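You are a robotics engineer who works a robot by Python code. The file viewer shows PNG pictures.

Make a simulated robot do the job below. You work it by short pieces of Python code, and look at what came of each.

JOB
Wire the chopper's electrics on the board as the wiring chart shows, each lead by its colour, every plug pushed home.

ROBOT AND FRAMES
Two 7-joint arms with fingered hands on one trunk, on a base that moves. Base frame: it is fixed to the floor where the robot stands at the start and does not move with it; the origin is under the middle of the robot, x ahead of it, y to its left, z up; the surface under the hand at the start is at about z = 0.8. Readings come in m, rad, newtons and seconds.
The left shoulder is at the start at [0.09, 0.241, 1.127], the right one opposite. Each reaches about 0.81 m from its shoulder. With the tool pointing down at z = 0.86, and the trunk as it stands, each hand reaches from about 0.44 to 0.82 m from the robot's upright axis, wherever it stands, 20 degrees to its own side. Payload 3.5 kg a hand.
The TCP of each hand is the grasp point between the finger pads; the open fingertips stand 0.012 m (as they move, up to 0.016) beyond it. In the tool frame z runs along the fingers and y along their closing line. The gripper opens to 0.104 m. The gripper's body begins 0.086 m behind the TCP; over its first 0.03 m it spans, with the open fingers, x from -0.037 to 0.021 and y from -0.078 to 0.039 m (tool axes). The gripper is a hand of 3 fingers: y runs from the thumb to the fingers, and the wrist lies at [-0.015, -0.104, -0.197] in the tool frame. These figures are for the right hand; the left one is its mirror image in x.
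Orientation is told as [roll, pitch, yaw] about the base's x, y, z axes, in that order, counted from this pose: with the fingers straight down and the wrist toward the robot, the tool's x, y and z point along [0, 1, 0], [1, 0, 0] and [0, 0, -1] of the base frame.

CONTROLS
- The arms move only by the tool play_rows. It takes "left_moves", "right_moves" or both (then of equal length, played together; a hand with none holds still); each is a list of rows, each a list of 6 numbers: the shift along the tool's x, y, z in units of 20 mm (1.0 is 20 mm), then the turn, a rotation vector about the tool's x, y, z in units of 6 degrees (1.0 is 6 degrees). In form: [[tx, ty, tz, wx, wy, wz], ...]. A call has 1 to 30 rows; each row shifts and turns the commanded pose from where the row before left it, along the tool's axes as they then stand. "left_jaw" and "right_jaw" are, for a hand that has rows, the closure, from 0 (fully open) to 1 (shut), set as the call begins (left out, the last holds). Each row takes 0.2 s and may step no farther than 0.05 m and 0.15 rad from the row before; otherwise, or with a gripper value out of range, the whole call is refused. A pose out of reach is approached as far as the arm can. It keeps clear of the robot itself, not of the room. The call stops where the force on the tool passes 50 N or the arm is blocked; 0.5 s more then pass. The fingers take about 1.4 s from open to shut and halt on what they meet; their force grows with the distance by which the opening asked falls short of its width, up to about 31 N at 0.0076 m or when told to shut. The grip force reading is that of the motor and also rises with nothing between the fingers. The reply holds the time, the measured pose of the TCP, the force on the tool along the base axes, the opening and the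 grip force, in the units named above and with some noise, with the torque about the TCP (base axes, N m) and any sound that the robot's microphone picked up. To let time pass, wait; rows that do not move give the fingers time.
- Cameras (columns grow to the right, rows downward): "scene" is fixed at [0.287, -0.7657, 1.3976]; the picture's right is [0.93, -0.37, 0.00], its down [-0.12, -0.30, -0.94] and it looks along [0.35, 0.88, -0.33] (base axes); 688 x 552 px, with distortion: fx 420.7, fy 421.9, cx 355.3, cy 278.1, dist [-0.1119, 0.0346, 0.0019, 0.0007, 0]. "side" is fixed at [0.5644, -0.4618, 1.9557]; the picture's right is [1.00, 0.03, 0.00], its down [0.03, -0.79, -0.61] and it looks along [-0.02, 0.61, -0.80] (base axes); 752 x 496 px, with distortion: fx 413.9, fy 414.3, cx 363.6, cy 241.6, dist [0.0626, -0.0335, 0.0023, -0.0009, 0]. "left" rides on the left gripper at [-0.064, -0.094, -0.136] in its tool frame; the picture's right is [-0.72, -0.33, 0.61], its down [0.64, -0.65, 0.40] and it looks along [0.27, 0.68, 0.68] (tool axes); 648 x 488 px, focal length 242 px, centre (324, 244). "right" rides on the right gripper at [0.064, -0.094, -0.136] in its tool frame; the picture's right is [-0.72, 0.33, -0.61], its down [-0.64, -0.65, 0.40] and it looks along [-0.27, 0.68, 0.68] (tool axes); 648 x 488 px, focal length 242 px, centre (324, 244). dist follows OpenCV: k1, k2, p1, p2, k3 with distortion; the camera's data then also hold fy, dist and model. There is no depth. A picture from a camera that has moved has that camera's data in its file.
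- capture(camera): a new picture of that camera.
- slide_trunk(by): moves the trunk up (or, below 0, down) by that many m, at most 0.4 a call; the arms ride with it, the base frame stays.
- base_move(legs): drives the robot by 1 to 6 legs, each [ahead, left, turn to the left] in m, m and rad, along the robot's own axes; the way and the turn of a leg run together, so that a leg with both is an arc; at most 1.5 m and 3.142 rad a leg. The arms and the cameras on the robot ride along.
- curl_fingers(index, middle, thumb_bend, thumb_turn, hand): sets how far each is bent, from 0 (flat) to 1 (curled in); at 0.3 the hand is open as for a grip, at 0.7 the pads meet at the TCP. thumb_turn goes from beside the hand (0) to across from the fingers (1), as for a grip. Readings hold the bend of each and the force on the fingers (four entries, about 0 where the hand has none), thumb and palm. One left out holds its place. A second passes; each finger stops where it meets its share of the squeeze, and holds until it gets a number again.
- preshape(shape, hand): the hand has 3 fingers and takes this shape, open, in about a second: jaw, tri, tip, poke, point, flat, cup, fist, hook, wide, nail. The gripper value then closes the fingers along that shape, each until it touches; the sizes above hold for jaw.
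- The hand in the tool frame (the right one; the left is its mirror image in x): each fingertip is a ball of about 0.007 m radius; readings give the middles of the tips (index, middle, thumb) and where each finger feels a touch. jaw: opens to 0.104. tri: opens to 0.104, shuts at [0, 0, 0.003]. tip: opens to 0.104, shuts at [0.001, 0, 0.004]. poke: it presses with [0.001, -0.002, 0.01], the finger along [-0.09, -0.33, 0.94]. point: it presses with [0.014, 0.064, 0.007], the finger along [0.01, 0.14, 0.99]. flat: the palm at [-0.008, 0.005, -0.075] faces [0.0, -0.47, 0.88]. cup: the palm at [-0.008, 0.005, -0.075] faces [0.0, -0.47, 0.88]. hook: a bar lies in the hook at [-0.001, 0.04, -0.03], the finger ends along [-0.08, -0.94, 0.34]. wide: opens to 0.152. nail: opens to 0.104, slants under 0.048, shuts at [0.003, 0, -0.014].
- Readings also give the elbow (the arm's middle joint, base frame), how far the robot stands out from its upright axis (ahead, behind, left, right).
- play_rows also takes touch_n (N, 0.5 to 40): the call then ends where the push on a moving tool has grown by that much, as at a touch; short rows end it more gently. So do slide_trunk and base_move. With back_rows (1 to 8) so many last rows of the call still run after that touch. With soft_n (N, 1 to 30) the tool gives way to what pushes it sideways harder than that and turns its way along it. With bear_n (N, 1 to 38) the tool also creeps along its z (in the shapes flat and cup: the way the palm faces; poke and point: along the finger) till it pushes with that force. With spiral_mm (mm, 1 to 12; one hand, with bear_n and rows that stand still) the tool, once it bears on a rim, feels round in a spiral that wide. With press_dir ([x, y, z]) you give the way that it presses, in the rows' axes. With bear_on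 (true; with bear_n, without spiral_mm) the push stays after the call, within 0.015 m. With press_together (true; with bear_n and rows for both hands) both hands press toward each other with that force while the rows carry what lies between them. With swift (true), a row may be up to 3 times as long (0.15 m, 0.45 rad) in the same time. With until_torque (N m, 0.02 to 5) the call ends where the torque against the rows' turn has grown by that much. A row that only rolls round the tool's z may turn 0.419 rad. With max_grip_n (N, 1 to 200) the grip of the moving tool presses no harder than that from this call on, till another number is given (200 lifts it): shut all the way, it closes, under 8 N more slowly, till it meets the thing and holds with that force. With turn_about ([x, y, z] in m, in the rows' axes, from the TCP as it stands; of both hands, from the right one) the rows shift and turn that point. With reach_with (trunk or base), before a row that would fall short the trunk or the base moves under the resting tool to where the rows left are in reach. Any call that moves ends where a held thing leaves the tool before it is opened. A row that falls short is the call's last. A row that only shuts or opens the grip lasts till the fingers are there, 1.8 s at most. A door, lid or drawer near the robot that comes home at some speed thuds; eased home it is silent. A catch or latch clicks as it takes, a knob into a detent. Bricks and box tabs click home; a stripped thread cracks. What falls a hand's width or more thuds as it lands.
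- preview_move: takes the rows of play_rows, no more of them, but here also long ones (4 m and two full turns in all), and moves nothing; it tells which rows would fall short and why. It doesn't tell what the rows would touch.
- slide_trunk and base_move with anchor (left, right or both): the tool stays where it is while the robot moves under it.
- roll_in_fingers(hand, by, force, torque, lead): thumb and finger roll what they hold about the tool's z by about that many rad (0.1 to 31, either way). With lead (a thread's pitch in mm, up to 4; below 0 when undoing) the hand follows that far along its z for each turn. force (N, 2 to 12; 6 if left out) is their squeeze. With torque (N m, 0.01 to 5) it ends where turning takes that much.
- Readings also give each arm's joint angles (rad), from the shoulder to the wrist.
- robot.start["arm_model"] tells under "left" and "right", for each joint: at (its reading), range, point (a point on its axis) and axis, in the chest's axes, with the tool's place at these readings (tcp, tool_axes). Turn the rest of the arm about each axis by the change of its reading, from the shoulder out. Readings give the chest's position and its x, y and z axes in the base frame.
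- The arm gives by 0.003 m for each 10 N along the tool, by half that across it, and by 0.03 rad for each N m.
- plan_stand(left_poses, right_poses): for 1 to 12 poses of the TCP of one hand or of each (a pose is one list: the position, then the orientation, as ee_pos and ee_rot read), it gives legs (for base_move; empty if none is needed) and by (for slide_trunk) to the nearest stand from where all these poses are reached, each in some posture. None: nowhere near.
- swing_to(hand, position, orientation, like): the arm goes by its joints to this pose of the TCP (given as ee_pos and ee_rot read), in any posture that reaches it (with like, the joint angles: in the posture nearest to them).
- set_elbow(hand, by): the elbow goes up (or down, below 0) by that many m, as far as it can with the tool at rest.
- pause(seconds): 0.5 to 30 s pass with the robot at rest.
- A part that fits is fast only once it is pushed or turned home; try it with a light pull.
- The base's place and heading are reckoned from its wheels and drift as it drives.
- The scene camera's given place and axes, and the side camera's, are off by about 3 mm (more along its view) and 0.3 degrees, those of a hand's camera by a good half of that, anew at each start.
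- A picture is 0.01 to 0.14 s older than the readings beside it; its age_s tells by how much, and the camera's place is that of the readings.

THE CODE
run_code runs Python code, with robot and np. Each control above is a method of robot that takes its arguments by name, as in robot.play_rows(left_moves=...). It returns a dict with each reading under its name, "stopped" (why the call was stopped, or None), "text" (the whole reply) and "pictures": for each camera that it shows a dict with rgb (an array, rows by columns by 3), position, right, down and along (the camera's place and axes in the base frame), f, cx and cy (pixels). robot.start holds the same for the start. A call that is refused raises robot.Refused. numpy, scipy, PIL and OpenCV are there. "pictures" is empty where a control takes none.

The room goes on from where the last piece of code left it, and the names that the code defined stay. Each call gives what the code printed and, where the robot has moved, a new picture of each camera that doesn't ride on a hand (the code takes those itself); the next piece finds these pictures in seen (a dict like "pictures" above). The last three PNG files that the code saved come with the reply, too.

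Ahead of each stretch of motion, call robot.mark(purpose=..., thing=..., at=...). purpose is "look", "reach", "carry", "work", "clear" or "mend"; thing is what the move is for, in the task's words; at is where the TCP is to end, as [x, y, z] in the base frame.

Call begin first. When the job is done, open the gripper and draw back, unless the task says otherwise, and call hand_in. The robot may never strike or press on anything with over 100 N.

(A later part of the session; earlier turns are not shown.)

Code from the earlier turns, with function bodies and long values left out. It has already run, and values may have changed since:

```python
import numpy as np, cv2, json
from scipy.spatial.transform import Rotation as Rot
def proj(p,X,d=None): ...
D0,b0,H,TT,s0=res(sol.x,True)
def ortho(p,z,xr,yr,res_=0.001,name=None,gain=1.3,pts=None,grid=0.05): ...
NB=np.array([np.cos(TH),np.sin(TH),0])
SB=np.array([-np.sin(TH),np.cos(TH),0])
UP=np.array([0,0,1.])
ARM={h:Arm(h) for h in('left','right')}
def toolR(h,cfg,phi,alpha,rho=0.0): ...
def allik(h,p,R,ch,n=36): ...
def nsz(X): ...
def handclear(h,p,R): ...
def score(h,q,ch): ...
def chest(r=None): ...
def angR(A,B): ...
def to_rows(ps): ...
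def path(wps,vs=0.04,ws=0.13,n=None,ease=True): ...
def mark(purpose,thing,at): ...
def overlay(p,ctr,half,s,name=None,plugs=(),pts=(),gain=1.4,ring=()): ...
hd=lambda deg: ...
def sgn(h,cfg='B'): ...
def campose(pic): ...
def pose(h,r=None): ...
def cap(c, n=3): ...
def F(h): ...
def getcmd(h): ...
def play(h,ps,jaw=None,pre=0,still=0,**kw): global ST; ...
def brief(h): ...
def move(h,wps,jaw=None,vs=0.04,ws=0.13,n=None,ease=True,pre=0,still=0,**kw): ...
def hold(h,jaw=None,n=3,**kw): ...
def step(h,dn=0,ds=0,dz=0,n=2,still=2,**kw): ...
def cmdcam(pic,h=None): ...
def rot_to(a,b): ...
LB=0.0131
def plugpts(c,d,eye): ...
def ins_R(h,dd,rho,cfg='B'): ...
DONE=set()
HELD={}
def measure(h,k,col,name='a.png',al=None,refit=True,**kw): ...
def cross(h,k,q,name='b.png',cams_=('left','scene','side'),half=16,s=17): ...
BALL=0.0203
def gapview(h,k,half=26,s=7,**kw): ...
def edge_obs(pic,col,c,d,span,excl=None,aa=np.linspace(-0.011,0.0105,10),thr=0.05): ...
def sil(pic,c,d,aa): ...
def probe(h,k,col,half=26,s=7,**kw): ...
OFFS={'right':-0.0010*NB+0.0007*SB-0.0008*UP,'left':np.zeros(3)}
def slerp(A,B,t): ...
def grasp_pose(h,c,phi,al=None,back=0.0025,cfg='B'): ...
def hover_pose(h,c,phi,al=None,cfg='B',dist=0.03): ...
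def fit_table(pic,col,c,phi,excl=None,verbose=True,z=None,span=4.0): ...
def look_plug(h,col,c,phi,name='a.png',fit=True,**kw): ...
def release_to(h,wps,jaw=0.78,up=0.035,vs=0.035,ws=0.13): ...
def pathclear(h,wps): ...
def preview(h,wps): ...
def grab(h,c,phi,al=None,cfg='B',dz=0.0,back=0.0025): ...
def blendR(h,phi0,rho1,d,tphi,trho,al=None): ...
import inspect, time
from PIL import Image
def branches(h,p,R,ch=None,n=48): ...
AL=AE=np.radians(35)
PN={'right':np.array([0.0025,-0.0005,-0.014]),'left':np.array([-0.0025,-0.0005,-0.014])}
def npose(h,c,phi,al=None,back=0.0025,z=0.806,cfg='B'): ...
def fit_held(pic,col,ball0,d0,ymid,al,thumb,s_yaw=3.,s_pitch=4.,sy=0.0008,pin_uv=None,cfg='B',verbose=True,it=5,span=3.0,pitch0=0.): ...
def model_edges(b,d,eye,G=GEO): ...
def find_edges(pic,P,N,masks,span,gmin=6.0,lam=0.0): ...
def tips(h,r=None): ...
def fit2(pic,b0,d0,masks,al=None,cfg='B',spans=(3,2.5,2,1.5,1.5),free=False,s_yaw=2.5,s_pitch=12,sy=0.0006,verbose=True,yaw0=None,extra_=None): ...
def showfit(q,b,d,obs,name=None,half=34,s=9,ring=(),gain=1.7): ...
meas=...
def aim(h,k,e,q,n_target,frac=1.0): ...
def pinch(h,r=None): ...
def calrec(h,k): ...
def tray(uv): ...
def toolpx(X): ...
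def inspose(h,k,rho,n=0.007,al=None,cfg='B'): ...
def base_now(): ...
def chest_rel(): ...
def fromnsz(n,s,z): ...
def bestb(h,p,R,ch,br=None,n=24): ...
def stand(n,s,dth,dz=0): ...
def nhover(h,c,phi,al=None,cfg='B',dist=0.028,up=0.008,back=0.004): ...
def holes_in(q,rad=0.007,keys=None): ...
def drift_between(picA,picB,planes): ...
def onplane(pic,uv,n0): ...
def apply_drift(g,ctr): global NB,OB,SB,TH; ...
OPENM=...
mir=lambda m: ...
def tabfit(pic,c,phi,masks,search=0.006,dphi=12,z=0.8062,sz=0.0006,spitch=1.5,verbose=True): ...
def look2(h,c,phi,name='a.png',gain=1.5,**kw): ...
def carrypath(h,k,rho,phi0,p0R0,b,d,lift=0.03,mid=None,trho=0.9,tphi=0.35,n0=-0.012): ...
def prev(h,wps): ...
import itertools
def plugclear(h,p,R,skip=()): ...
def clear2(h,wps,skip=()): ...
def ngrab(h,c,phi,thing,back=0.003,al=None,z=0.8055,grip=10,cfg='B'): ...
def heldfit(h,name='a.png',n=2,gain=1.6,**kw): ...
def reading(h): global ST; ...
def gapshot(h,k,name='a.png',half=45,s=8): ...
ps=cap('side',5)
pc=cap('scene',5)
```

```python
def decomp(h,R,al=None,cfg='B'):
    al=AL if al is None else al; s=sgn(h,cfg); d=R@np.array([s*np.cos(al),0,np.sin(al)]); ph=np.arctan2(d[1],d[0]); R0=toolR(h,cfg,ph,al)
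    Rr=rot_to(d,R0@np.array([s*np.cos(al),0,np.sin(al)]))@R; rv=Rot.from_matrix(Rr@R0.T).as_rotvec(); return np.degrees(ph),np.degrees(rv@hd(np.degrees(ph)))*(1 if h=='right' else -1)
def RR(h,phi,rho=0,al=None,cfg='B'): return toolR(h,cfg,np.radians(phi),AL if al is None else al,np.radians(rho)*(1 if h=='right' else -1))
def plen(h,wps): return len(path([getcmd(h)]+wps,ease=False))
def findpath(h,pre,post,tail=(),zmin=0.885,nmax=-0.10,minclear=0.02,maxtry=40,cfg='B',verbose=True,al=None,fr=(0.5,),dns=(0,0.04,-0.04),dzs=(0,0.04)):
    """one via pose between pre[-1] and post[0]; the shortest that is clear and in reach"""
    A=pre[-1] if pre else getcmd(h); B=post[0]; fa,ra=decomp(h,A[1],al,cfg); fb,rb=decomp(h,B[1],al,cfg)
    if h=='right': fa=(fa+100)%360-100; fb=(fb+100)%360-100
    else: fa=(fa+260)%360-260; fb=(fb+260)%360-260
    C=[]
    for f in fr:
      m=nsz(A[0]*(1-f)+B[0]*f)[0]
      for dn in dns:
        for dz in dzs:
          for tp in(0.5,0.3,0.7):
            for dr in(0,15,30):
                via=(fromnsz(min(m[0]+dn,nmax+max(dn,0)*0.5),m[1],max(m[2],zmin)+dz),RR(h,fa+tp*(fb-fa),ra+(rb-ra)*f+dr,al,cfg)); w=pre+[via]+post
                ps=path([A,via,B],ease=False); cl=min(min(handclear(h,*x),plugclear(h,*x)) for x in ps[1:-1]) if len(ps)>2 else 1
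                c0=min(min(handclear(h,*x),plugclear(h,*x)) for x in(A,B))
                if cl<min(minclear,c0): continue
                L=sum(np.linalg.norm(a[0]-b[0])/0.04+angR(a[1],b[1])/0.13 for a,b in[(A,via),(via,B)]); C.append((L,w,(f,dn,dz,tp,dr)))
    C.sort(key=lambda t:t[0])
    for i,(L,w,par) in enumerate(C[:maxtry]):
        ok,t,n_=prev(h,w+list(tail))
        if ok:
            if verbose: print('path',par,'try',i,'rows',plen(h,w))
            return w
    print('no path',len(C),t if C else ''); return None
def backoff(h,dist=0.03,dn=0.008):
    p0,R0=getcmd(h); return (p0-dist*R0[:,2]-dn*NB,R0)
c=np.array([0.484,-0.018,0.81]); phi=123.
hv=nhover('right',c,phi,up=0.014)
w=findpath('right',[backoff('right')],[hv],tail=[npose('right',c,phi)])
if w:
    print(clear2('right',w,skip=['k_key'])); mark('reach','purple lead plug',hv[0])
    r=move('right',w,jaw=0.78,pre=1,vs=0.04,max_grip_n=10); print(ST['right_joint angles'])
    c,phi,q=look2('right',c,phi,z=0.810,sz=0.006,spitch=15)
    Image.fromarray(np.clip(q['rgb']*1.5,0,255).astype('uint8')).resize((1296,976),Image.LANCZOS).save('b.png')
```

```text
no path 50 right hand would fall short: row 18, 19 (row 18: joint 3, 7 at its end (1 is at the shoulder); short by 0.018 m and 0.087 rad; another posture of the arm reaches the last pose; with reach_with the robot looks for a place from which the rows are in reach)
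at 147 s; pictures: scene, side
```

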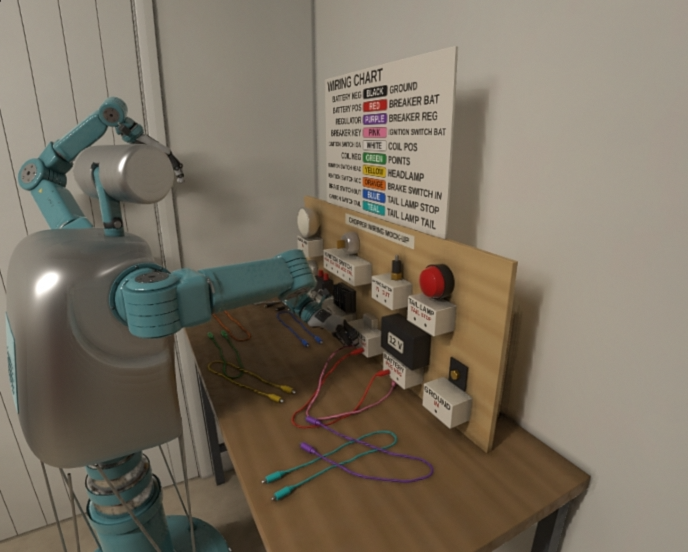

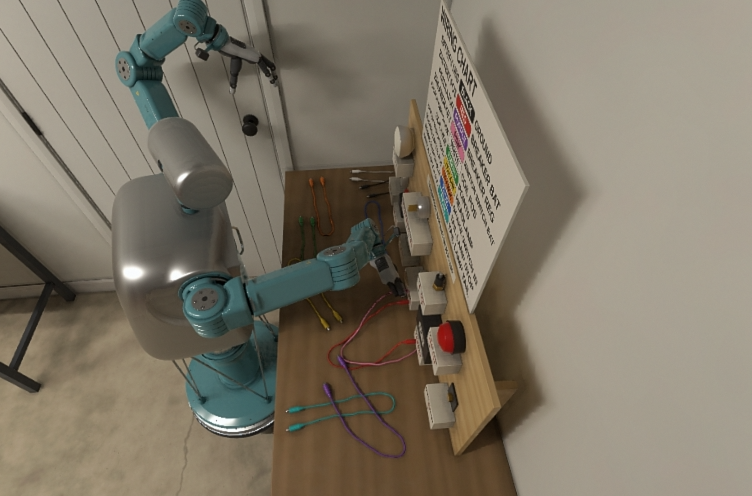

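```python
print(ST['right_joint angles'],ST['chest position'],ST['chest axes'][0])
gp=npose('right',c,phi)
for q_,e_,_ in allik('right',*gp,chest(),24):
    s=score('right',q_,chest())
    if s>0: print(q_.round(2),e_.round(2),round(s,2))
```

```text
[1.745, -0.009, -2.218, 1.126, -1.932, 1.97, -0.089] [0.1042, 0.18, 1.135] [0.9129, 0.3601, -0.1922]
[-0.13  0.37  0.62  2.08  1.3  -1.55 -0.16] [ 0.2  -0.18  0.86] 0.34
[-0.13  0.37  0.62  2.08 -1.85  1.55  2.98] [ 0.2  -0.18  0.86] 0.02
[ 0.02  0.2   0.73  2.08  1.17 -1.77 -0.24] [ 0.21 -0.12  0.84] 0.16
[ 0.02  0.2   0.73  2.08 -1.97  1.77  2.9 ] [ 0.21 -0.12  0.84] 0.1
[ 0.17  0.04  0.85  2.08  1.02 -1.98 -0.35] [ 0.23 -0.06  0.83] 0.03
[ 0.17  0.04  0.85  2.08 -2.13  1.98  2.79] [ 0.23 -0.06  0.83] 0.03
[ 1.78  0.05  2.29  2.08 -1.15 -1.8  -2.25] [0.5  0.04 1.12] 0.2
[1.78 0.05 2.29 2.08 1.99 1.8  0.9 ] [0.5  0.04 1.12] 0.2
[ 1.94  0.2   2.42  2.08 -1.28 -1.59 -2.33] [ 0.51 -0.    1.16] 0.15
[1.94 0.2  2.42 2.08 1.86 1.59 0.81] [ 0.51 -0.    1.16] 0.15
[ 2.08  0.37  2.52  2.08 -1.39 -1.36 -2.38] [ 0.51 -0.05  1.19] 0.04
[2.08 0.37 2.52 2.08 1.75 1.36 0.76] [ 0.51 -0.05  1.19] 0.04
[-0.8   2.4  -0.47  2.08 -1.62 -0.89 -2.42] [ 0.47 -0.17  1.23] 0.17
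[-0.8   2.4  -0.47  2.08  1.52  0.89  0.73] [ 0.47 -0.17  1.23] 0.17
[-0.66  2.2  -0.43  2.08 -1.77 -0.66 -2.37] [ 0.44 -0.22  1.22] 0.37
[-0.66  2.2  -0.43  2.08  1.37  0.66  0.77] [ 0.44 -0.22  1.22] 0.37
[-0.48  2.   -0.44  2.08 -2.01 -0.44 -2.23] [ 0.4  -0.26  1.2 ] 0.53
[-0.48  2.   -0.44  2.08  1.13  0.44  0.91] [ 0.4  -0.26  1.2 ] 0.53
[-0.15  1.81 -0.61  2.08 -2.55 -0.26 -1.79] [ 0.36 -0.3   1.18] 0.31
[-0.15  1.81 -0.61  2.08  0.59  0.26  1.35] [ 0.36 -0.3   1.18] 0.53
[ 1.    1.69 -1.59  2.08  2.67 -0.24 -0.82] [ 0.32 -0.32  1.14] 0.19
[ 1.    1.69 -1.59  2.08 -0.47  0.24  2.32] [ 0.32 -0.32  1.14] 0.53
[-1.03  1.33  0.6   2.08  2.06 -0.41 -0.3 ] [ 0.28 -0.33  1.09] 0.12
[-1.03  1.33  0.6   2.08 -1.09  0.41  2.84] [ 0.28 -0.33  1.09] 0.12
[ 2.11  1.81 -2.55  2.08  2.06 -0.41 -0.3 ] [ 0.28 -0.33  1.09] 0.02
[ 2.11  1.81 -2.55  2.08 -1.09  0.41  2.84] [ 0.28 -0.33  1.09] 0.02
[-0.71  1.14  0.43  2.08  1.79 -0.63 -0.14] [ 0.24 -0.32  1.04] 0.44
[-0.53  0.94  0.43  2.08  1.64 -0.86 -0.09] [ 0.22 -0.3   0.99] 0.53
[-0.39  0.74  0.47  2.08  1.52 -1.1  -0.08] [ 0.2  -0.27  0.94] 0.53
[-0.26  0.55  0.53  2.08  1.41 -1.33 -0.11] [ 0.19 -0.23  0.9 ] 0.53
at 147 s; pictures: none, as the robot has not moved
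```

```python
t0=time.time(); A=backoff('right'); res_=[]
gp=npose('right',c,phi,z=0.81)
for ph_m,dr,al_m,zz in itertools.product((85,100),(-25,-15,-8,0,10),(35,20),(0.875,)):
    via1=(fromnsz(-0.10,0.11,0.90),RR('right',40,-5)); via2=(fromnsz(-0.17,0.0,zz),RR('right',ph_m,dr,np.radians(al_m)))
    ok,t,n_=prev('right',[A,via1,via2,hv,gp]); print(ph_m,dr,al_m,zz,n_,t[28:150]); res_.append(ok)
print(time.time()-t0)
```

```text
85 -25 35 0.875 19  row 8, 9, 10, 11, 12, 13, 14, 15, 16, 18, 19 (row 8: joint 4 at its end (1 is at the shoulder); short by 0.027 m and 0.14
85 -25 20 0.875 19  row 8, 9, 10, 11, 12, 13, 14, 15, 16, 17, 18, 19 (row 8: joint 3, 4 at its end (1 is at the shoulder); short by 0.027 m a
85 -15 35 0.875 18  row 7, 8, 9, 10, 11, 12, 13, 14, 15, 17, 18 (row 7: joint 4 at its end (1 is at the shoulder); short by 0.003 m and 0.017
85 -15 20 0.875 19  row 8, 9, 10, 11, 12, 13, 14, 15, 16, 17, 18, 19 (row 8: joint 4 at its end (1 is at the shoulder); short by 0.022 m and 
85 -8 35 0.875 18  row 8, 9, 10, 11, 12, 13, 14, 15, 17, 18 (row 8: joint 4 at its end (1 is at the shoulder); short by 0.027 m and 0.122 ra
85 -8 20 0.875 18  row 8, 9, 10, 11, 12, 13, 14, 15, 16, 17, 18 (row 8: joint 4 at its end (1 is at the shoulder); short by 0.029 m and 0.14
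85 0 35 0.875 18  row 8, 9, 10, 11, 12, 13, 14, 15, 17, 18 (row 8: joint 4 at its end (1 is at the shoulder); short by 0.025 m and 0.122 ra
85 0 20 0.875 18  row 8, 9, 10, 11, 12, 13, 14, 15, 16, 17, 18 (row 8: joint 4 at its end (1 is at the shoulder); short by 0.027 m and 0.14
85 10 35 0.875 18  row 8, 9, 10, 11, 12, 13, 14, 15, 17, 18 (row 8: joint 4 at its end (1 is at the shoulder); short by 0.027 m and 0.14 rad
85 10 20 0.875 19  row 8, 9, 10, 11, 12, 13, 14, 15, 16, 17, 18, 19 (row 8: joint 4 at its end (1 is at the shoulder); short by 0.016 m and 
100 -25 35 0.875 19  row 8, 9, 10, 11, 12, 13, 14, 15, 16, 19 (row 8: joint 3, 4 at its end (1 is at the shoulder); short by 0.02 m and 0.14 r
100 -25 20 0.875 20  row 8, 9, 10, 11, 12, 13, 14, 15, 16, 17, 19, 20 (row 8: joint 3, 4 at its end (1 is at the shoulder); short by 0.016 m a
100 -15 35 0.875 18  row 8, 9, 10, 11, 12, 13, 14, 15, 17, 18 (row 8: joint 4 at its end (1 is at the shoulder); short by 0.022 m and 0.14 rad
100 -15 20 0.875 19  row 8, 9, 10, 11, 12, 13, 14, 15, 16, 17, 18, 19 (row 8: joint 4 at its end (1 is at the shoulder); short by 0.017 m and 
100 -8 35 0.875 18  row 8, 9, 10, 11, 12, 13, 14, 15, 17, 18 (row 8: joint 4 at its end (1 is at the shoulder); short by 0.018 m and 0.122 ra
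100 -8 20 0.875 18  row 8, 9, 10, 11, 12, 13, 14, 15, 16, 17, 18 (row 8: joint 4 at its end (1 is at the shoulder); short by 0.022 m and 0.14
100 0 35 0.875 18  row 8, 9, 10, 11, 12, 13, 14, 15, 17, 18 (row 8: joint 4 at its end (1 is at the shoulder); short by 0.016 m and 0.105 ra
100 0 20 0.875 18  row 8, 9, 10, 11, 12, 13, 14, 15, 16, 17, 18 (row 8: joint 4 at its end (1 is at the shoulder); short by 0.02 m and 0.122
100 10 35 0.875 18  row 8, 9, 10, 11, 12, 13, 14, 15, 17, 18 (row 8: joint 4 at its end (1 is at the shoulder); short by 0.019 m and 0.122 ra
100 10 20 0.875 19  row 8, 9, 10, 11, 12, 13, 14, 15, 16, 17, 18, 19 (row 8: joint 4 at its end (1 is at the shoulder); short by 0.013 m and 
4.869709491729736
at 147 s; pictures: scene, side
```

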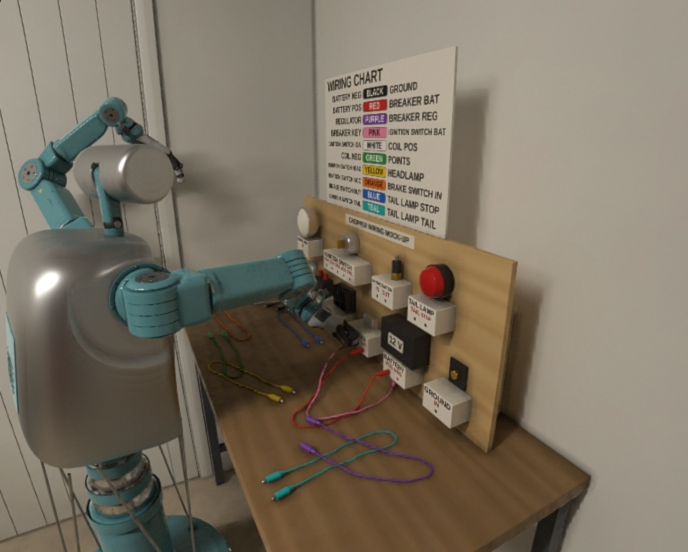

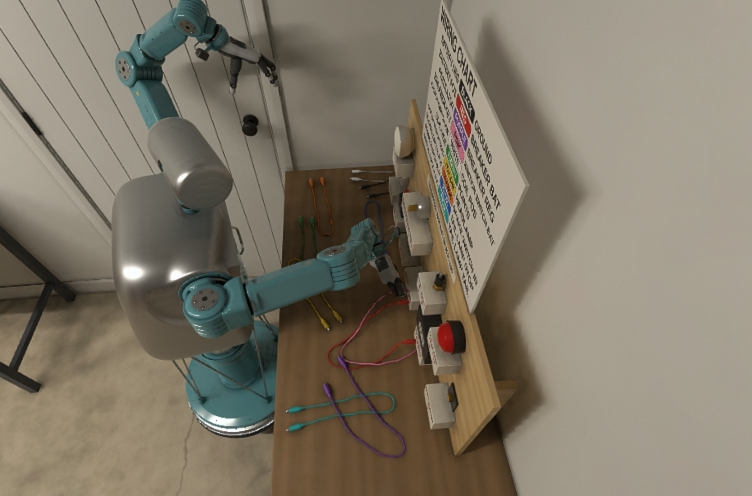

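```python
def wristdist(h,p,R,ch=None):
    c_,R_=ch or chest(); S=c_+R_@ARM[h].fk(np.zeros(7))[2][1]; W=p+R@np.array([-0.015*(1 if h=='right' else -1),-0.104,-0.197]); return np.linalg.norm(W-S)
a_=ARM['right']; 
for q4 in(2.51,2.4,2.3,2.08,1.5,1.0,0.6):
    qq=np.zeros(7); qq[3]=q4; P_=a_.fk(qq)[2]; print(q4,round(np.linalg.norm(P_[5]-P_[1]),3),end='; ')
print(wristdist('right',*gp),wristdist('right',*hv))
rng=np.random.default_rng(0); t0=time.time(); good=[]; fails={}
cands=[]
for i in range(4000):
    via1=(fromnsz(rng.uniform(-0.11,-0.06),rng.uniform(0.03,0.14),rng.uniform(0.875,0.91)),RR('right',rng.uniform(15,80),rng.uniform(-20,30)))
    via2=(fromnsz(rng.uniform(-0.19,-0.09),rng.uniform(-0.06,0.04),rng.uniform(0.85,0.89)),RR('right',rng.uniform(80,125),rng.uniform(-25,25),np.radians(rng.uniform(20,45))))
    ws_=[A,via1,via2,hv]; L=sum(max(np.linalg.norm(a[0]-b[0])/0.04,angR(a[1],b[1])/0.13) for a,b in zip(ws_[:-1],ws_[1:])); cands.append((L,ws_))
cands.sort(key=lambda t:t[0]); n_try=0
for L,ws_ in cands:
    ps_=path(ws_,ease=False)
    if min(wristdist('right',*x) for x in ps_)<0.27 or min(handclear('right',*x) for x in ps_[1:-1])<0.015: continue
    ok,t,n_=prev('right',ws_+[gp]); n_try+=1
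    if ok: good.append((L,ws_)); print(n_try,round(L,1),[(nsz(v[0])[0].round(3).tolist(),np.round(decomp('right',v[1]))) for v in ws_[1:3]])
    else: key=t.split('(row')[1].split(':')[1][:22]; fails[key]=fails.get(key,0)+1
    if len(good)>=4 or n_try>=150: break
print(fails,time.time()-t0)
```

```text
2.51 0.236; 2.4 0.265; 2.3 0.29; 2.08 0.344; 1.5 0.464; 1.0 0.537; 0.6 0.571; 0.3411461872147952 0.3388115683534778
9 16.9 [([-0.072, 0.031, 0.877], array([67.,  1.])), ([-0.154, -0.019, 0.876], array([97., -5.]))]
49 17.6 [([-0.066, 0.078, 0.897], array([52.,  7.])), ([-0.106, -0.04, 0.887], array([82., -5.]))]
50 17.6 [([-0.066, 0.127, 0.879], array([63.,  6.])), ([-0.117, -0.05, 0.86], array([ 95., -10.]))]
61 17.8 [([-0.063, 0.034, 0.878], array([64.,  2.])), ([-0.175, 0.022, 0.855], array([102., -14.]))]
{' joint 7 at its end (1': 33, ' joint 3, 7 at its end': 17, ' joint 3, 5 at its end': 7} 25.41518783569336
at 147 s; pictures: scene, side
```

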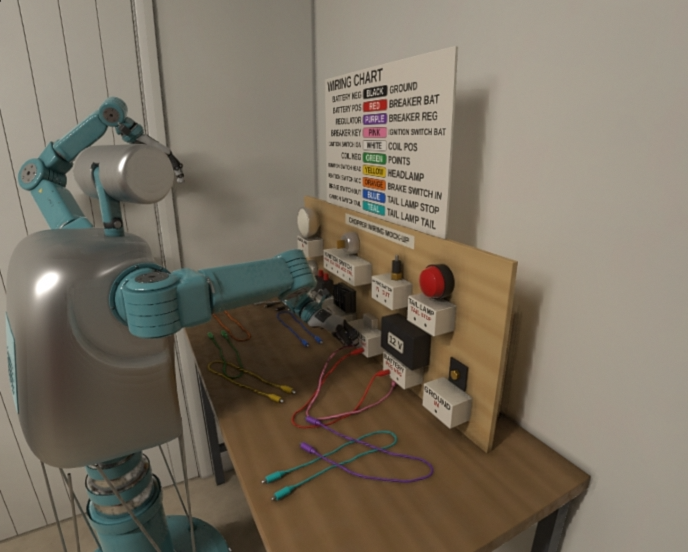

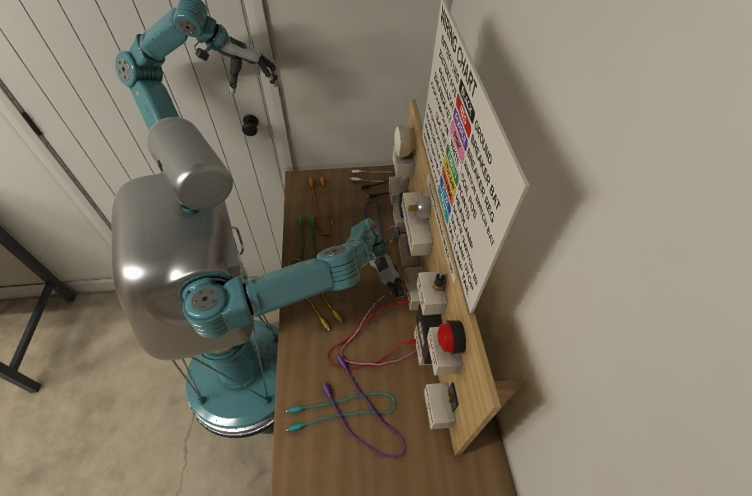

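```python
def xprev(h,wps,tail=(),vs=0.04,ws=0.13):
    """preview of the very rows that move() plays, then the tail's poses"""
    ps=path([getcmd(h)]+wps,vs,ws); tail=list(tail)
    if len(ps)-1+len(tail)>30: ps=path([getcmd(h)]+wps,n=30-len(tail),ease=False)
    t=robot.preview_move(**{h+'_moves':to_rows(ps+tail)})['text'].split('\n')[0]; return ('every row' in t),t,len(ps)-1
w=None
for L,ws_ in good:
    ok,t,n_=xprev('right',ws_,[gp]); print(ok,n_,t[:120],clear2('right',ws_,skip=['k_key']))
    if ok and w is None: w=ws_
if w:
    mark('reach','purple lead plug',hv[0])
    r=move('right',w,jaw=0.78,pre=1,vs=0.04,max_grip_n=10); print(ST['right_joint angles'],ST['right_elbow'])
    c,phi,q=look2('right',c,phi,z=0.810,sz=0.006,spitch=15)
    Image.fromarray(np.clip(q['rgb']*1.5,0,255).astype('uint8')).resize((1296,976),Image.LANCZOS).save('b.png')
```

```text
True 20 every row is in reach [(6, 8), (16, 20), (30, 34), (32, 31), (34, 28), (35, 31), (37, 29), (35, 38), (34, 44), (34, 30), (34, 24), (35, 26), (42, 37), (59, 55), (81, 77), (80, 95), (78, 99), (71, 99), (57, 99), (44, 99), (37, 99)]
True 21 every row is in reach [(6, 8), (16, 20), (30, 36), (33, 37), (36, 38), (37, 41), (38, 45), (40, 48), (36, 58), (36, 53), (37, 44), (42, 42), (48, 56), (56, 77), (64, 91), (70, 92), (80, 92), (74, 94), (64, 94), (52, 99), (42, 99), (37, 99)]
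True 21 every row is in reach [(6, 8), (16, 21), (30, 35), (33, 33), (35, 31), (35, 29), (35, 27), (35, 26), (33, 28), (35, 33), (36, 40), (33, 52), (38, 35), (45, 29), (53, 44), (63, 74), (61, 92), (57, 95), (51, 96), (45, 99), (40, 99), (37, 99)]
True 21 every row is in reach [(6, 8), (16, 20), (29, 34), (30, 31), (31, 28), (32, 27), (37, 28), (32, 42), (31, 34), (29, 24), (28, 22), (28, 24), (38, 28), (57, 40), (71, 59), (64, 77), (56, 93), (51, 99), (48, 99), (43, 99), (39, 99), (37, 99)]
t 153.0 right pos [0.4877, -0.0289, 0.8311] F(n,s,z) [ 0.  -0.5 -0.6] w 0.0231 gf 0.0 touch None []
[-0.019, 1.958, -0.721, 2.117, -2.519, -0.356, -1.733] [0.3546, -0.2896, 1.2191]
plug [ 0.4846 -0.0226  0.8106] phi 117.3 pitch -8.6 n 42 mad 0.53
at 153 s; pictures: scene, side, a.png, b.png
```

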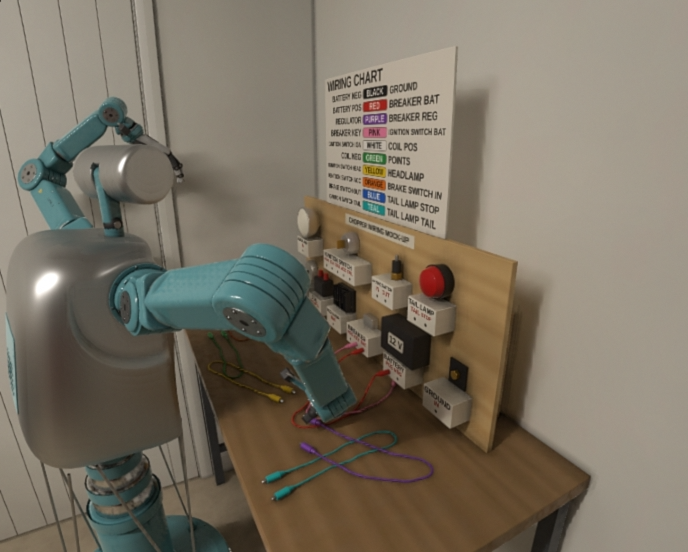

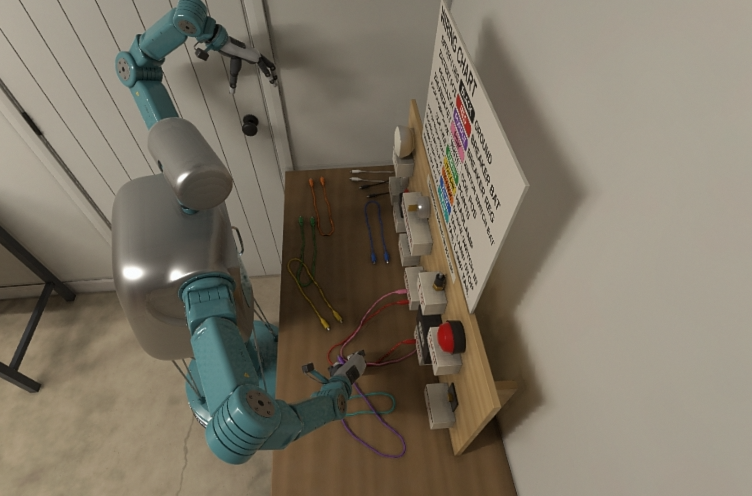

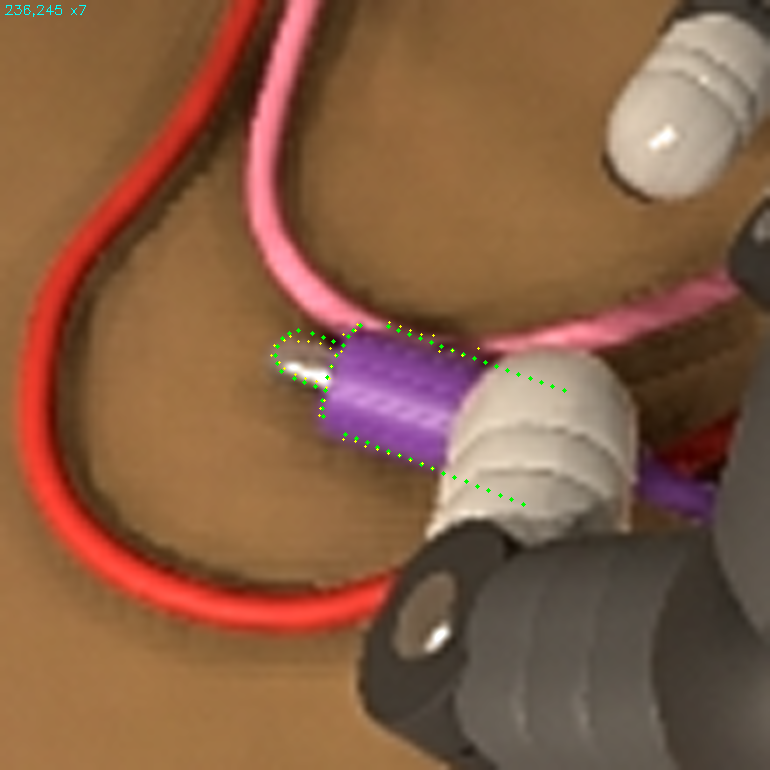

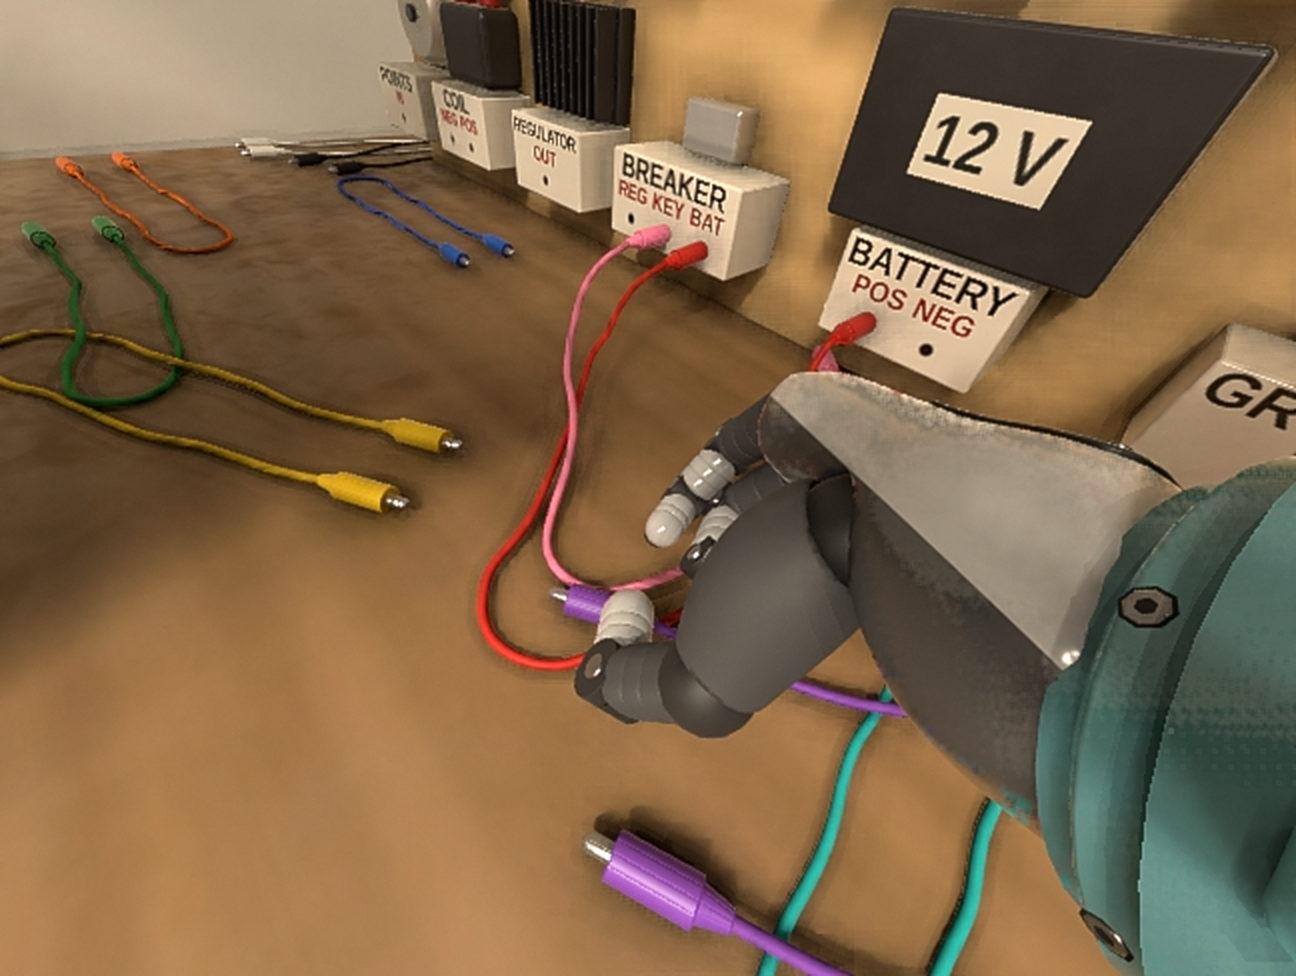

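```python
pic=cap('right',5); q=cmdcam(pic); q['position']=q['position']+[0,0,OFFS['right'][2]]
def localmap(q,c,phi,z,name,half=0.06,res=0.00016,gain=1.3):
    d=hd(phi); l=np.cross(UP,d); g=np.arange(-half,half,res); A_,L_=np.meshgrid(-g,-g,indexing='ij')
    W=np.r_[c[:2],z]+A_.ravel()[:,None]*d+L_.ravel()[:,None]*l; uv=proj(q,W).astype(np.float32)
    a=cv2.remap(q['rgb'].astype(np.float32),uv[:,0].reshape(A_.shape),uv[:,1].reshape(A_.shape),cv2.INTER_CUBIC); a=np.ascontiguousarray(np.clip(a*gain,0,255).astype(np.uint8))
    for v in np.arange(-50,51,10):
        i=int((half-v*1e-3)/res); cv2.line(a,(0,i),(8,i),(0,255,255),1); cv2.putText(a,'%d'%v,(10,i+4),0,0.4,(0,255,255),1); cv2.line(a,(i,0),(i,8),(0,255,255),1); cv2.putText(a,'%d'%v,(i-8,22),0,0.4,(0,255,255),1)
    f=lambda al,la:(int((half-la)/res),int((half-al)/res))
    cv2.rectangle(a,f(0.0131,0.0066),f(-0.0131,-0.0066),(0,255,0),1); cv2.rectangle(a,f(0.0226,0.0027),f(0.0131,-0.0027),(0,255,0),1)
    if name: Image.fromarray(a).save(name)
    return a
for z_,sz_,sp_ in((0.808,0.002,10),(0.8085,0.0003,10)):
    c2,phi2,(bb,dd),obs=tabfit(q,c,phi+4,[OPENM['right']],z=z_,sz=sz_,spitch=sp_,search=0.004)
localmap(q,c2,phi2,0.802,'a.png'); p,R=campose(q); showfit(q,R.T@(bb-p),R.T@dd,obs,'b.png',half=30,s=12,gain=1.3)
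ps=cap('side',8); pc=cap('scene',8); Image.fromarray(np.hstack([localmap(ps,c2,phi2,0.805,None,res=0.0002,gain=1.7),localmap(pc,c2,phi2,0.805,None,res=0.0002,gain=1.7)])).save('c.png')
```

```text
plug [ 0.4853 -0.0213  0.8081] phi 118.5 pitch -6.1 n 42 mad 0.55
plug [ 0.4852 -0.0215  0.8085] phi 118.5 pitch -6.2 n 42 mad 0.55
at 153 s; pictures: a.png, b.png, c.png
```

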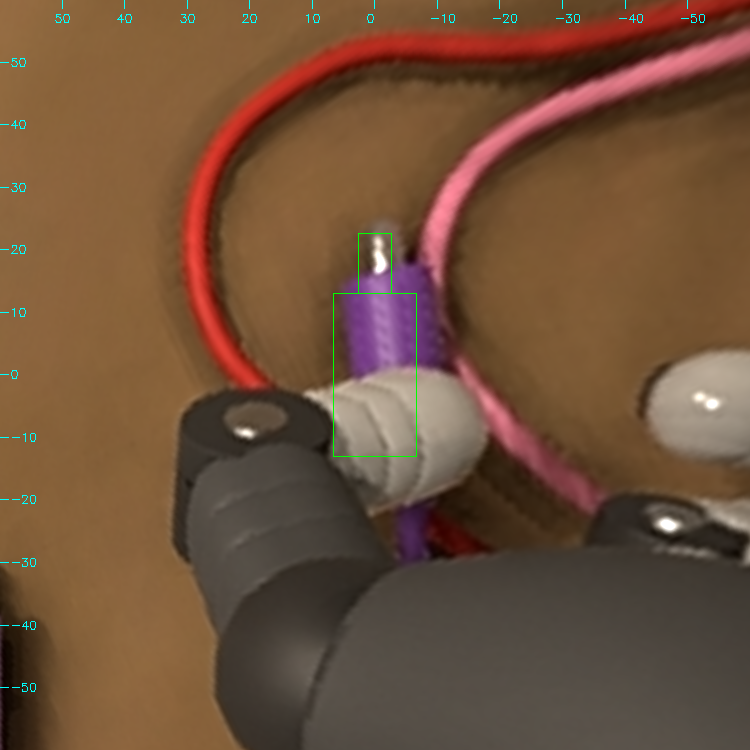

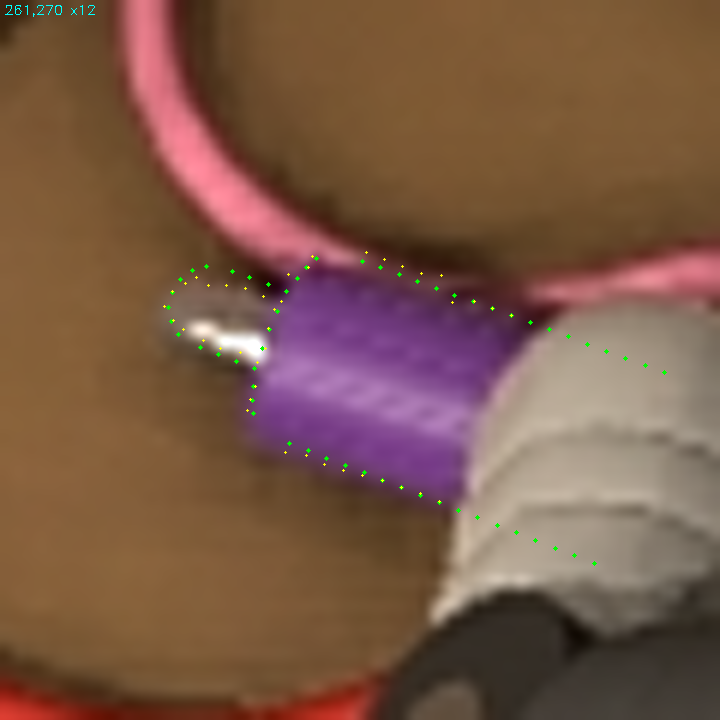

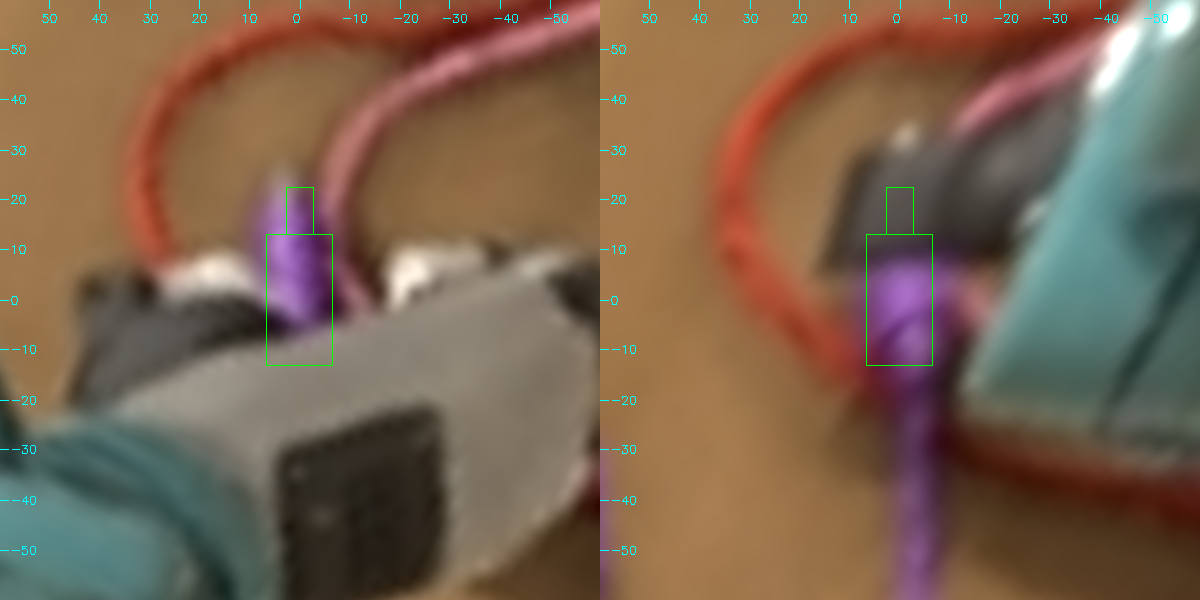

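```python
phi=120.5; c=c2+0.0008*np.cross(UP,hd(phi))
def ngrab(h,c,phi,thing,back=0.003,al=None,z=0.8055,grip=10,cfg='B',jaw=None,purpose='reach'):
    al=AL if al is None else al
    g1=npose(h,c,phi,al,back,z+0.0145,cfg); g2=npose(h,c,phi,al,back,z,cfg); ok,t,_=prev(h,[g1,g2])
    if not ok: print(t); return None
    mark(purpose,thing,g2[0]); r=move(h,[g1,g2],jaw=jaw,vs=0.014); print('   ff',ST[h+'_finger forces'],'pinch z %.4f'%(pose(h)[0]+pose(h)[1]@PN[h])[2])
    if r['stopped']: return None
    r=hold(h,1.0,4,max_grip_n=grip); print('   ff',ST[h+'_finger forces'],'tips',(tips(h)[[0,2]]*1e3).round(1).tolist())
    s=sgn(h,cfg); a=al-np.radians(3); d=np.array([s*np.cos(a),0,np.sin(a)]); HELD[h]=(np.array([s*0.0036,-0.0022,-0.0147])+(BALL+back-0.002)*d,d); return r
r=ngrab('right',c,phi,'purple lead plug',z=0.8068,jaw=0.81,back=0.004)
if r: b,d=heldfit('right',gain=1.3,spans=(4,3,2.5,2,1.5,1.5))
```

```text
t 154.4 right pos [0.4832, -0.0198, 0.7978] F(n,s,z) [-1.9 -2.8  7.6] w 0.0194 gf 0.0 touch [None, [-12.0, 1.9, -24.1], None] []
   ff [0.1, 2.9, 0.0, 0.0, 0.1, 0.0] pinch z 0.8092
t 156.3 right pos [0.4827, -0.0189, 0.7969] F(n,s,z) [-2.1 -1.2  6.2] w 0.007 gf 10.1 touch [[3.4, 3.1, -14.5], None, [4.6, -8.0, -14.2]] []
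   ff [10.2, 0.1, 0.0, 0.0, 9.8, 0.0] tips [[3.3, 9.7, -14.6], [3.9, -13.4, -14.9]]
ball [22.9 -0.9  0.5] yaw 1.8 (prior 0.4) pitch 0.2 lever 24.5 u -1.4 dy 0.1 n 46 mad 0.33
at 156 s; pictures: scene, side, a.png
```

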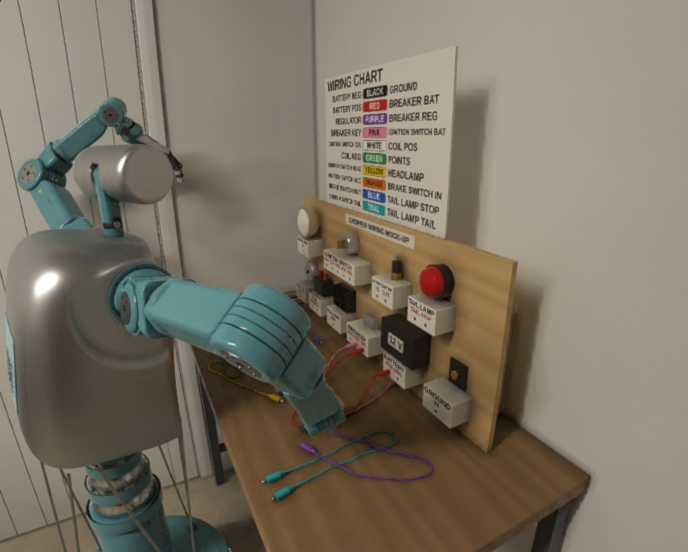

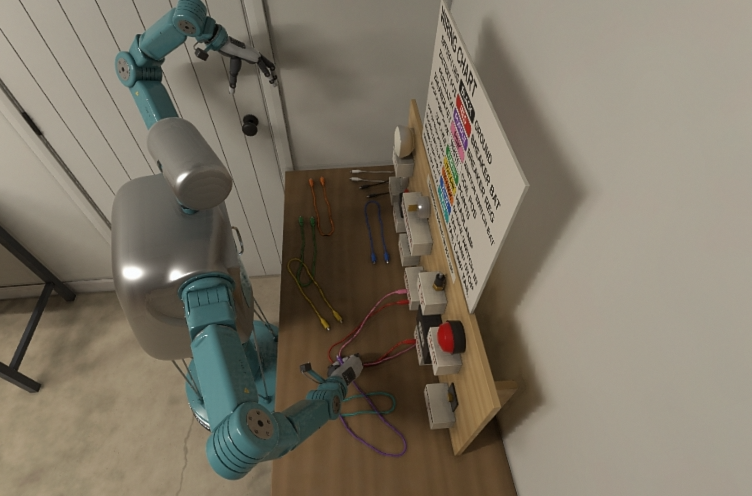

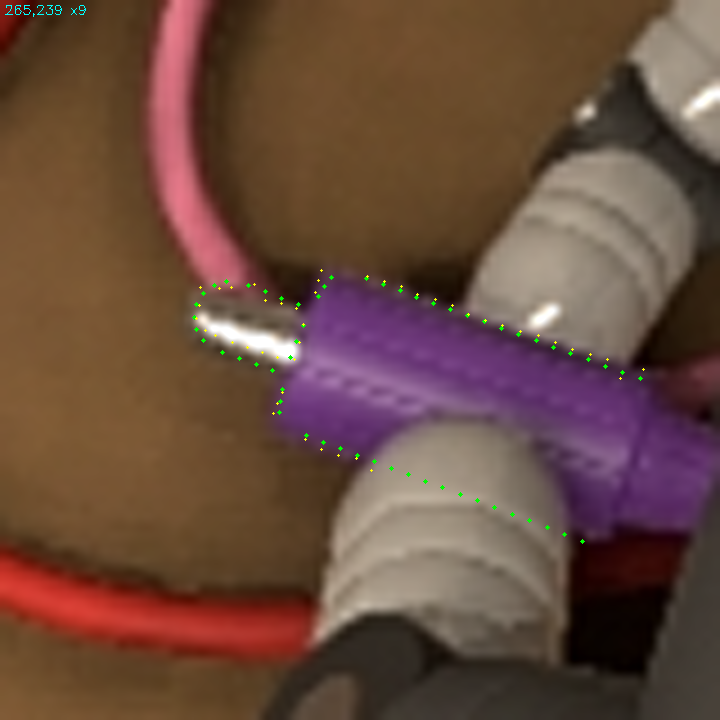

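```python
def rsearch(h,pre,post,sampler,tail=(),N=3000,maxtry=160,minclear=0.015,seed=0,wd=0.262,vs=0.04,ws=0.13,skip=(),robust=True):
    rng=np.random.default_rng(seed); A=pre[-1] if pre else getcmd(h); cands=[]
    for i in range(N):
        v=sampler(rng); ws_=[A]+v+[post[0]]; cands.append((sum(max(np.linalg.norm(a[0]-b[0])/vs,angR(a[1],b[1])/ws)+0.3*(np.linalg.norm(a[0]-b[0])/vs+angR(a[1],b[1])/ws) for a,b in zip(ws_[:-1],ws_[1:])),v))
    cands.sort(key=lambda t:t[0]); n=0; fails={}; ch=chest(); c0=min(minclear,min(min(handclear(h,*x),plugclear(h,*x,skip)) for x in(A,post[0]))-0.002)
    for L,v in cands:
        ps_=path([A]+v+[post[0]],ease=False)
        if min(wristdist(h,*x,ch) for x in ps_)<wd or min(min(handclear(h,*x),plugclear(h,*x,skip)) for x in ps_)<c0: continue
        w=pre+v+post; ok,t,nr=xprev(h,w,tail,vs,ws); n+=1
        if ok and robust: ok,t,_=prev(h,w+list(tail))
        if ok: print('try',n,'rows',nr,[(nsz(x[0])[0].round(3).tolist(),np.round(decomp(h,x[1])).tolist()) for x in v]); return w
        key=t.split('(row')[1].split(':')[1][:24] if '(row' in t else t[:40]; fails[key]=fails.get(key,0)+1
        if n>=maxtry: break
    print('no path',n,fails); return None
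def instgt(h,k,rho,n0=-0.012,pitch=3.):
    b,d=HELD[h]; Ri=ins_R(h,d,rho); return (H[k]+n0*NB-Ri@b-OFFS[h],Ri)
OFFS['right']=-0.0015*NB+0.0008*SB-0.0014*UP
U=lambda rng,a,b:rng.uniform(a,b)
# the cable's weight tips the nose up a few degrees on the way
b,d=HELD['right']; un=np.array([np.sin(AL),0,-np.cos(AL)]); m=b-0.0245*d; d=d+0.07*un; d[1]=-0.02; d/=np.linalg.norm(d); HELD['right']=(m+0.0245*d,d)
tgt=instgt('right','k_reg',-24); p0,R0=getcmd('right')
smp=lambda g:[(fromnsz(U(g,-0.19,-0.09),U(g,-0.04,0.06),U(g,0.85,0.89)),RR('right',U(g,75,120),U(g,-20,20),np.radians(U(g,25,42)))),(fromnsz(U(g,-0.12,-0.07),U(g,0.06,0.19),U(g,0.875,0.9)),RR('right',U(g,15,75),U(g,-20,25)))]
w=rsearch('right',[(p0+[0,0,0.03],R0)],[(tgt[0]-0.02*NB,tgt[1]),tgt],smp,tail=[(tgt[0]+0.026*NB,tgt[1])])
print(handclear('right',tgt[0]+0.02*NB,tgt[1]),plugclear('right',tgt[0]+0.02*NB,tgt[1]))
if w:
    mark('carry','purple lead plug',tgt[0]); r=move('right',w,max_grip_n=10); print(ST['right_finger forces'],ST['right_joint angles'])
    e,q,o=meas('right','k_reg')
```

```text
try 3 rows 20 [([-0.13, 0.056, 0.85], [95.0, 6.0]), ([-0.086, 0.165, 0.892], [67.0, -6.0])]
0.0088028801858703 0.005549365989292189
t 161.3 right pos [0.6402, 0.2067, 0.8489] F(n,s,z) [-0.7 -0.5  0.2] w 0.0048 gf 4.9 touch [[3.3, 5.0, -12.2], None, [3.5, -7.7, -12.7]] []
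[6.2, 0.0, 0.1, 0.1, 5.7, 0.0] [1.712, -0.115, -2.227, 1.072, -1.916, 1.995, -0.035]
holes {'k_reg': [0.0, -0.1]} true-cmd [-0.8 -0.7 -3.8]
ball [23.9 -4.4 -0.3] yaw -4.7 (prior -2.0) pitch 8.8 lever 24.7 u -3.4 dy 0.5 n 45 mad 0.35 
ball-hole [-10.8   0.2  -3.8] gap 18.0 axis s,z deg [4.9 2.6]
at 161 s; pictures: scene, side, a.png
```

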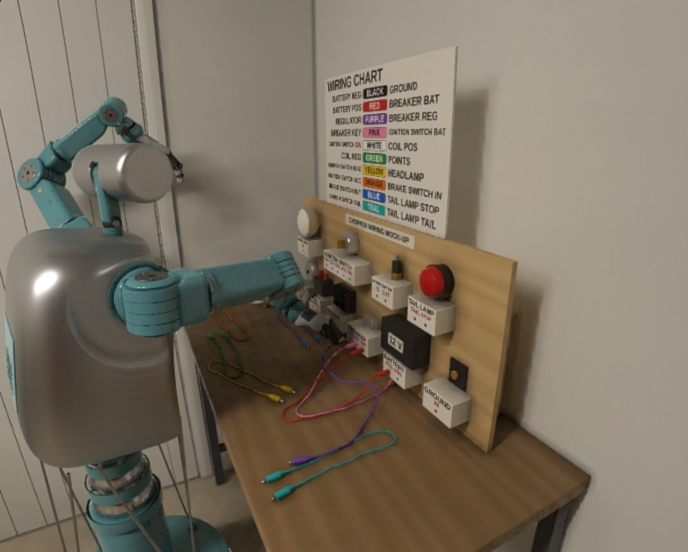

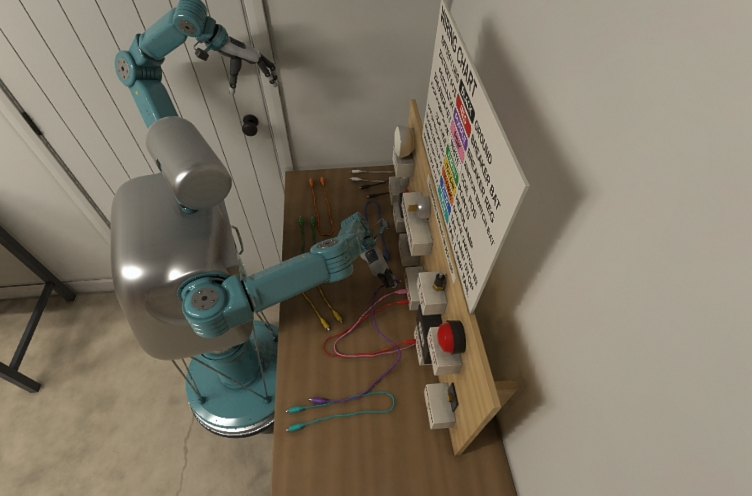

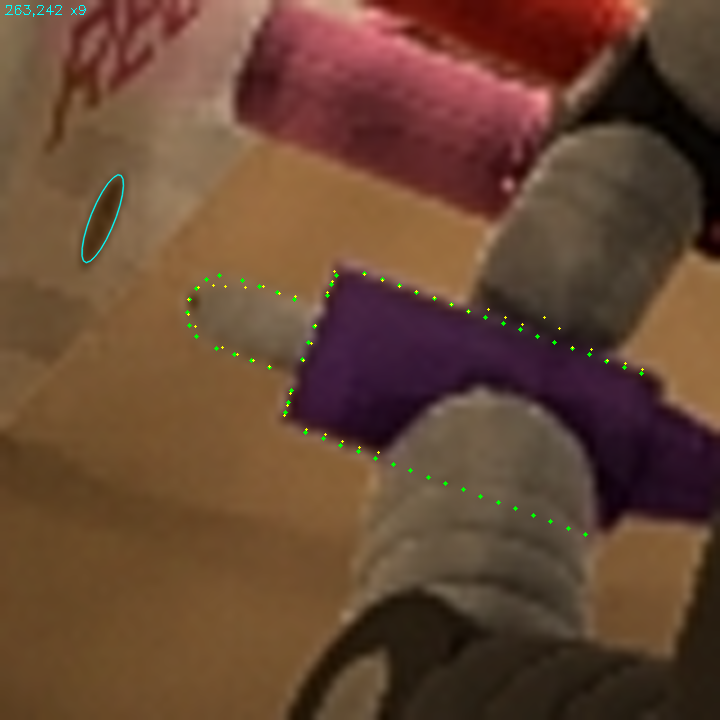

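```python
def enter(h,k,e,q,thing,frac=0.55,depth=0.0035,grip=16):
    t1=aim(h,k,e,q,-0.005,frac); t2=(t1[0]+(0.005+depth)*NB,t1[1]); fin=(t1[0]+0.0125*NB,t1[1])
    ok,t,_=prev(h,[t1,(t1[0]+0.022*NB,t1[1])]); print('clear %.1f %.1f'%(handclear(h,*fin)*1e3,min(0.099,plugclear(h,*fin))*1e3),t[:150])
    if not ok: return None
    mark('work',thing,fin[0])
    n1=2 if np.linalg.norm(t1[0]-getcmd(h)[0])<0.009 and angR(t1[1],getcmd(h)[1])<0.08 else 3
    r=play(h,path([getcmd(h),t1],n=n1,ease=False)+[(0.5*(t1[0]+t2[0]),t1[1]),t2],max_grip_n=grip); brief(h); print('   ff',ST[h+'_finger forces']); return r
def shot(h,k,name='a.png',half=42,s=9,gain=1.7,q=None):
    pic=cap(h,2); p,R=campose(pic); b,d=HELD[h]; return overlay(pic,p+R@(b-0.012*d),half,s,name,gain=gain)
e2=e+np.array([0,0.001,0.0006])
r=enter('right','k_reg',e2,q,'purple lead plug',frac=0.5); shot('right','k_reg');
```

```text
clear 9.1 8.8 every row is in reach
t 162.7 right pos [0.6502, 0.2103, 0.8526] F(n,s,z) [-7.2  0.5 -0.1] w 0.0046 gf 15.6 touch [[3.2, 4.0, -11.5], None, [5.0, -9.4, -10.6]] []
   ff [10.6, 0.1, 0.1, 0.0, 11.4, 0.0]
at 163 s; pictures: scene, side, a.png
```

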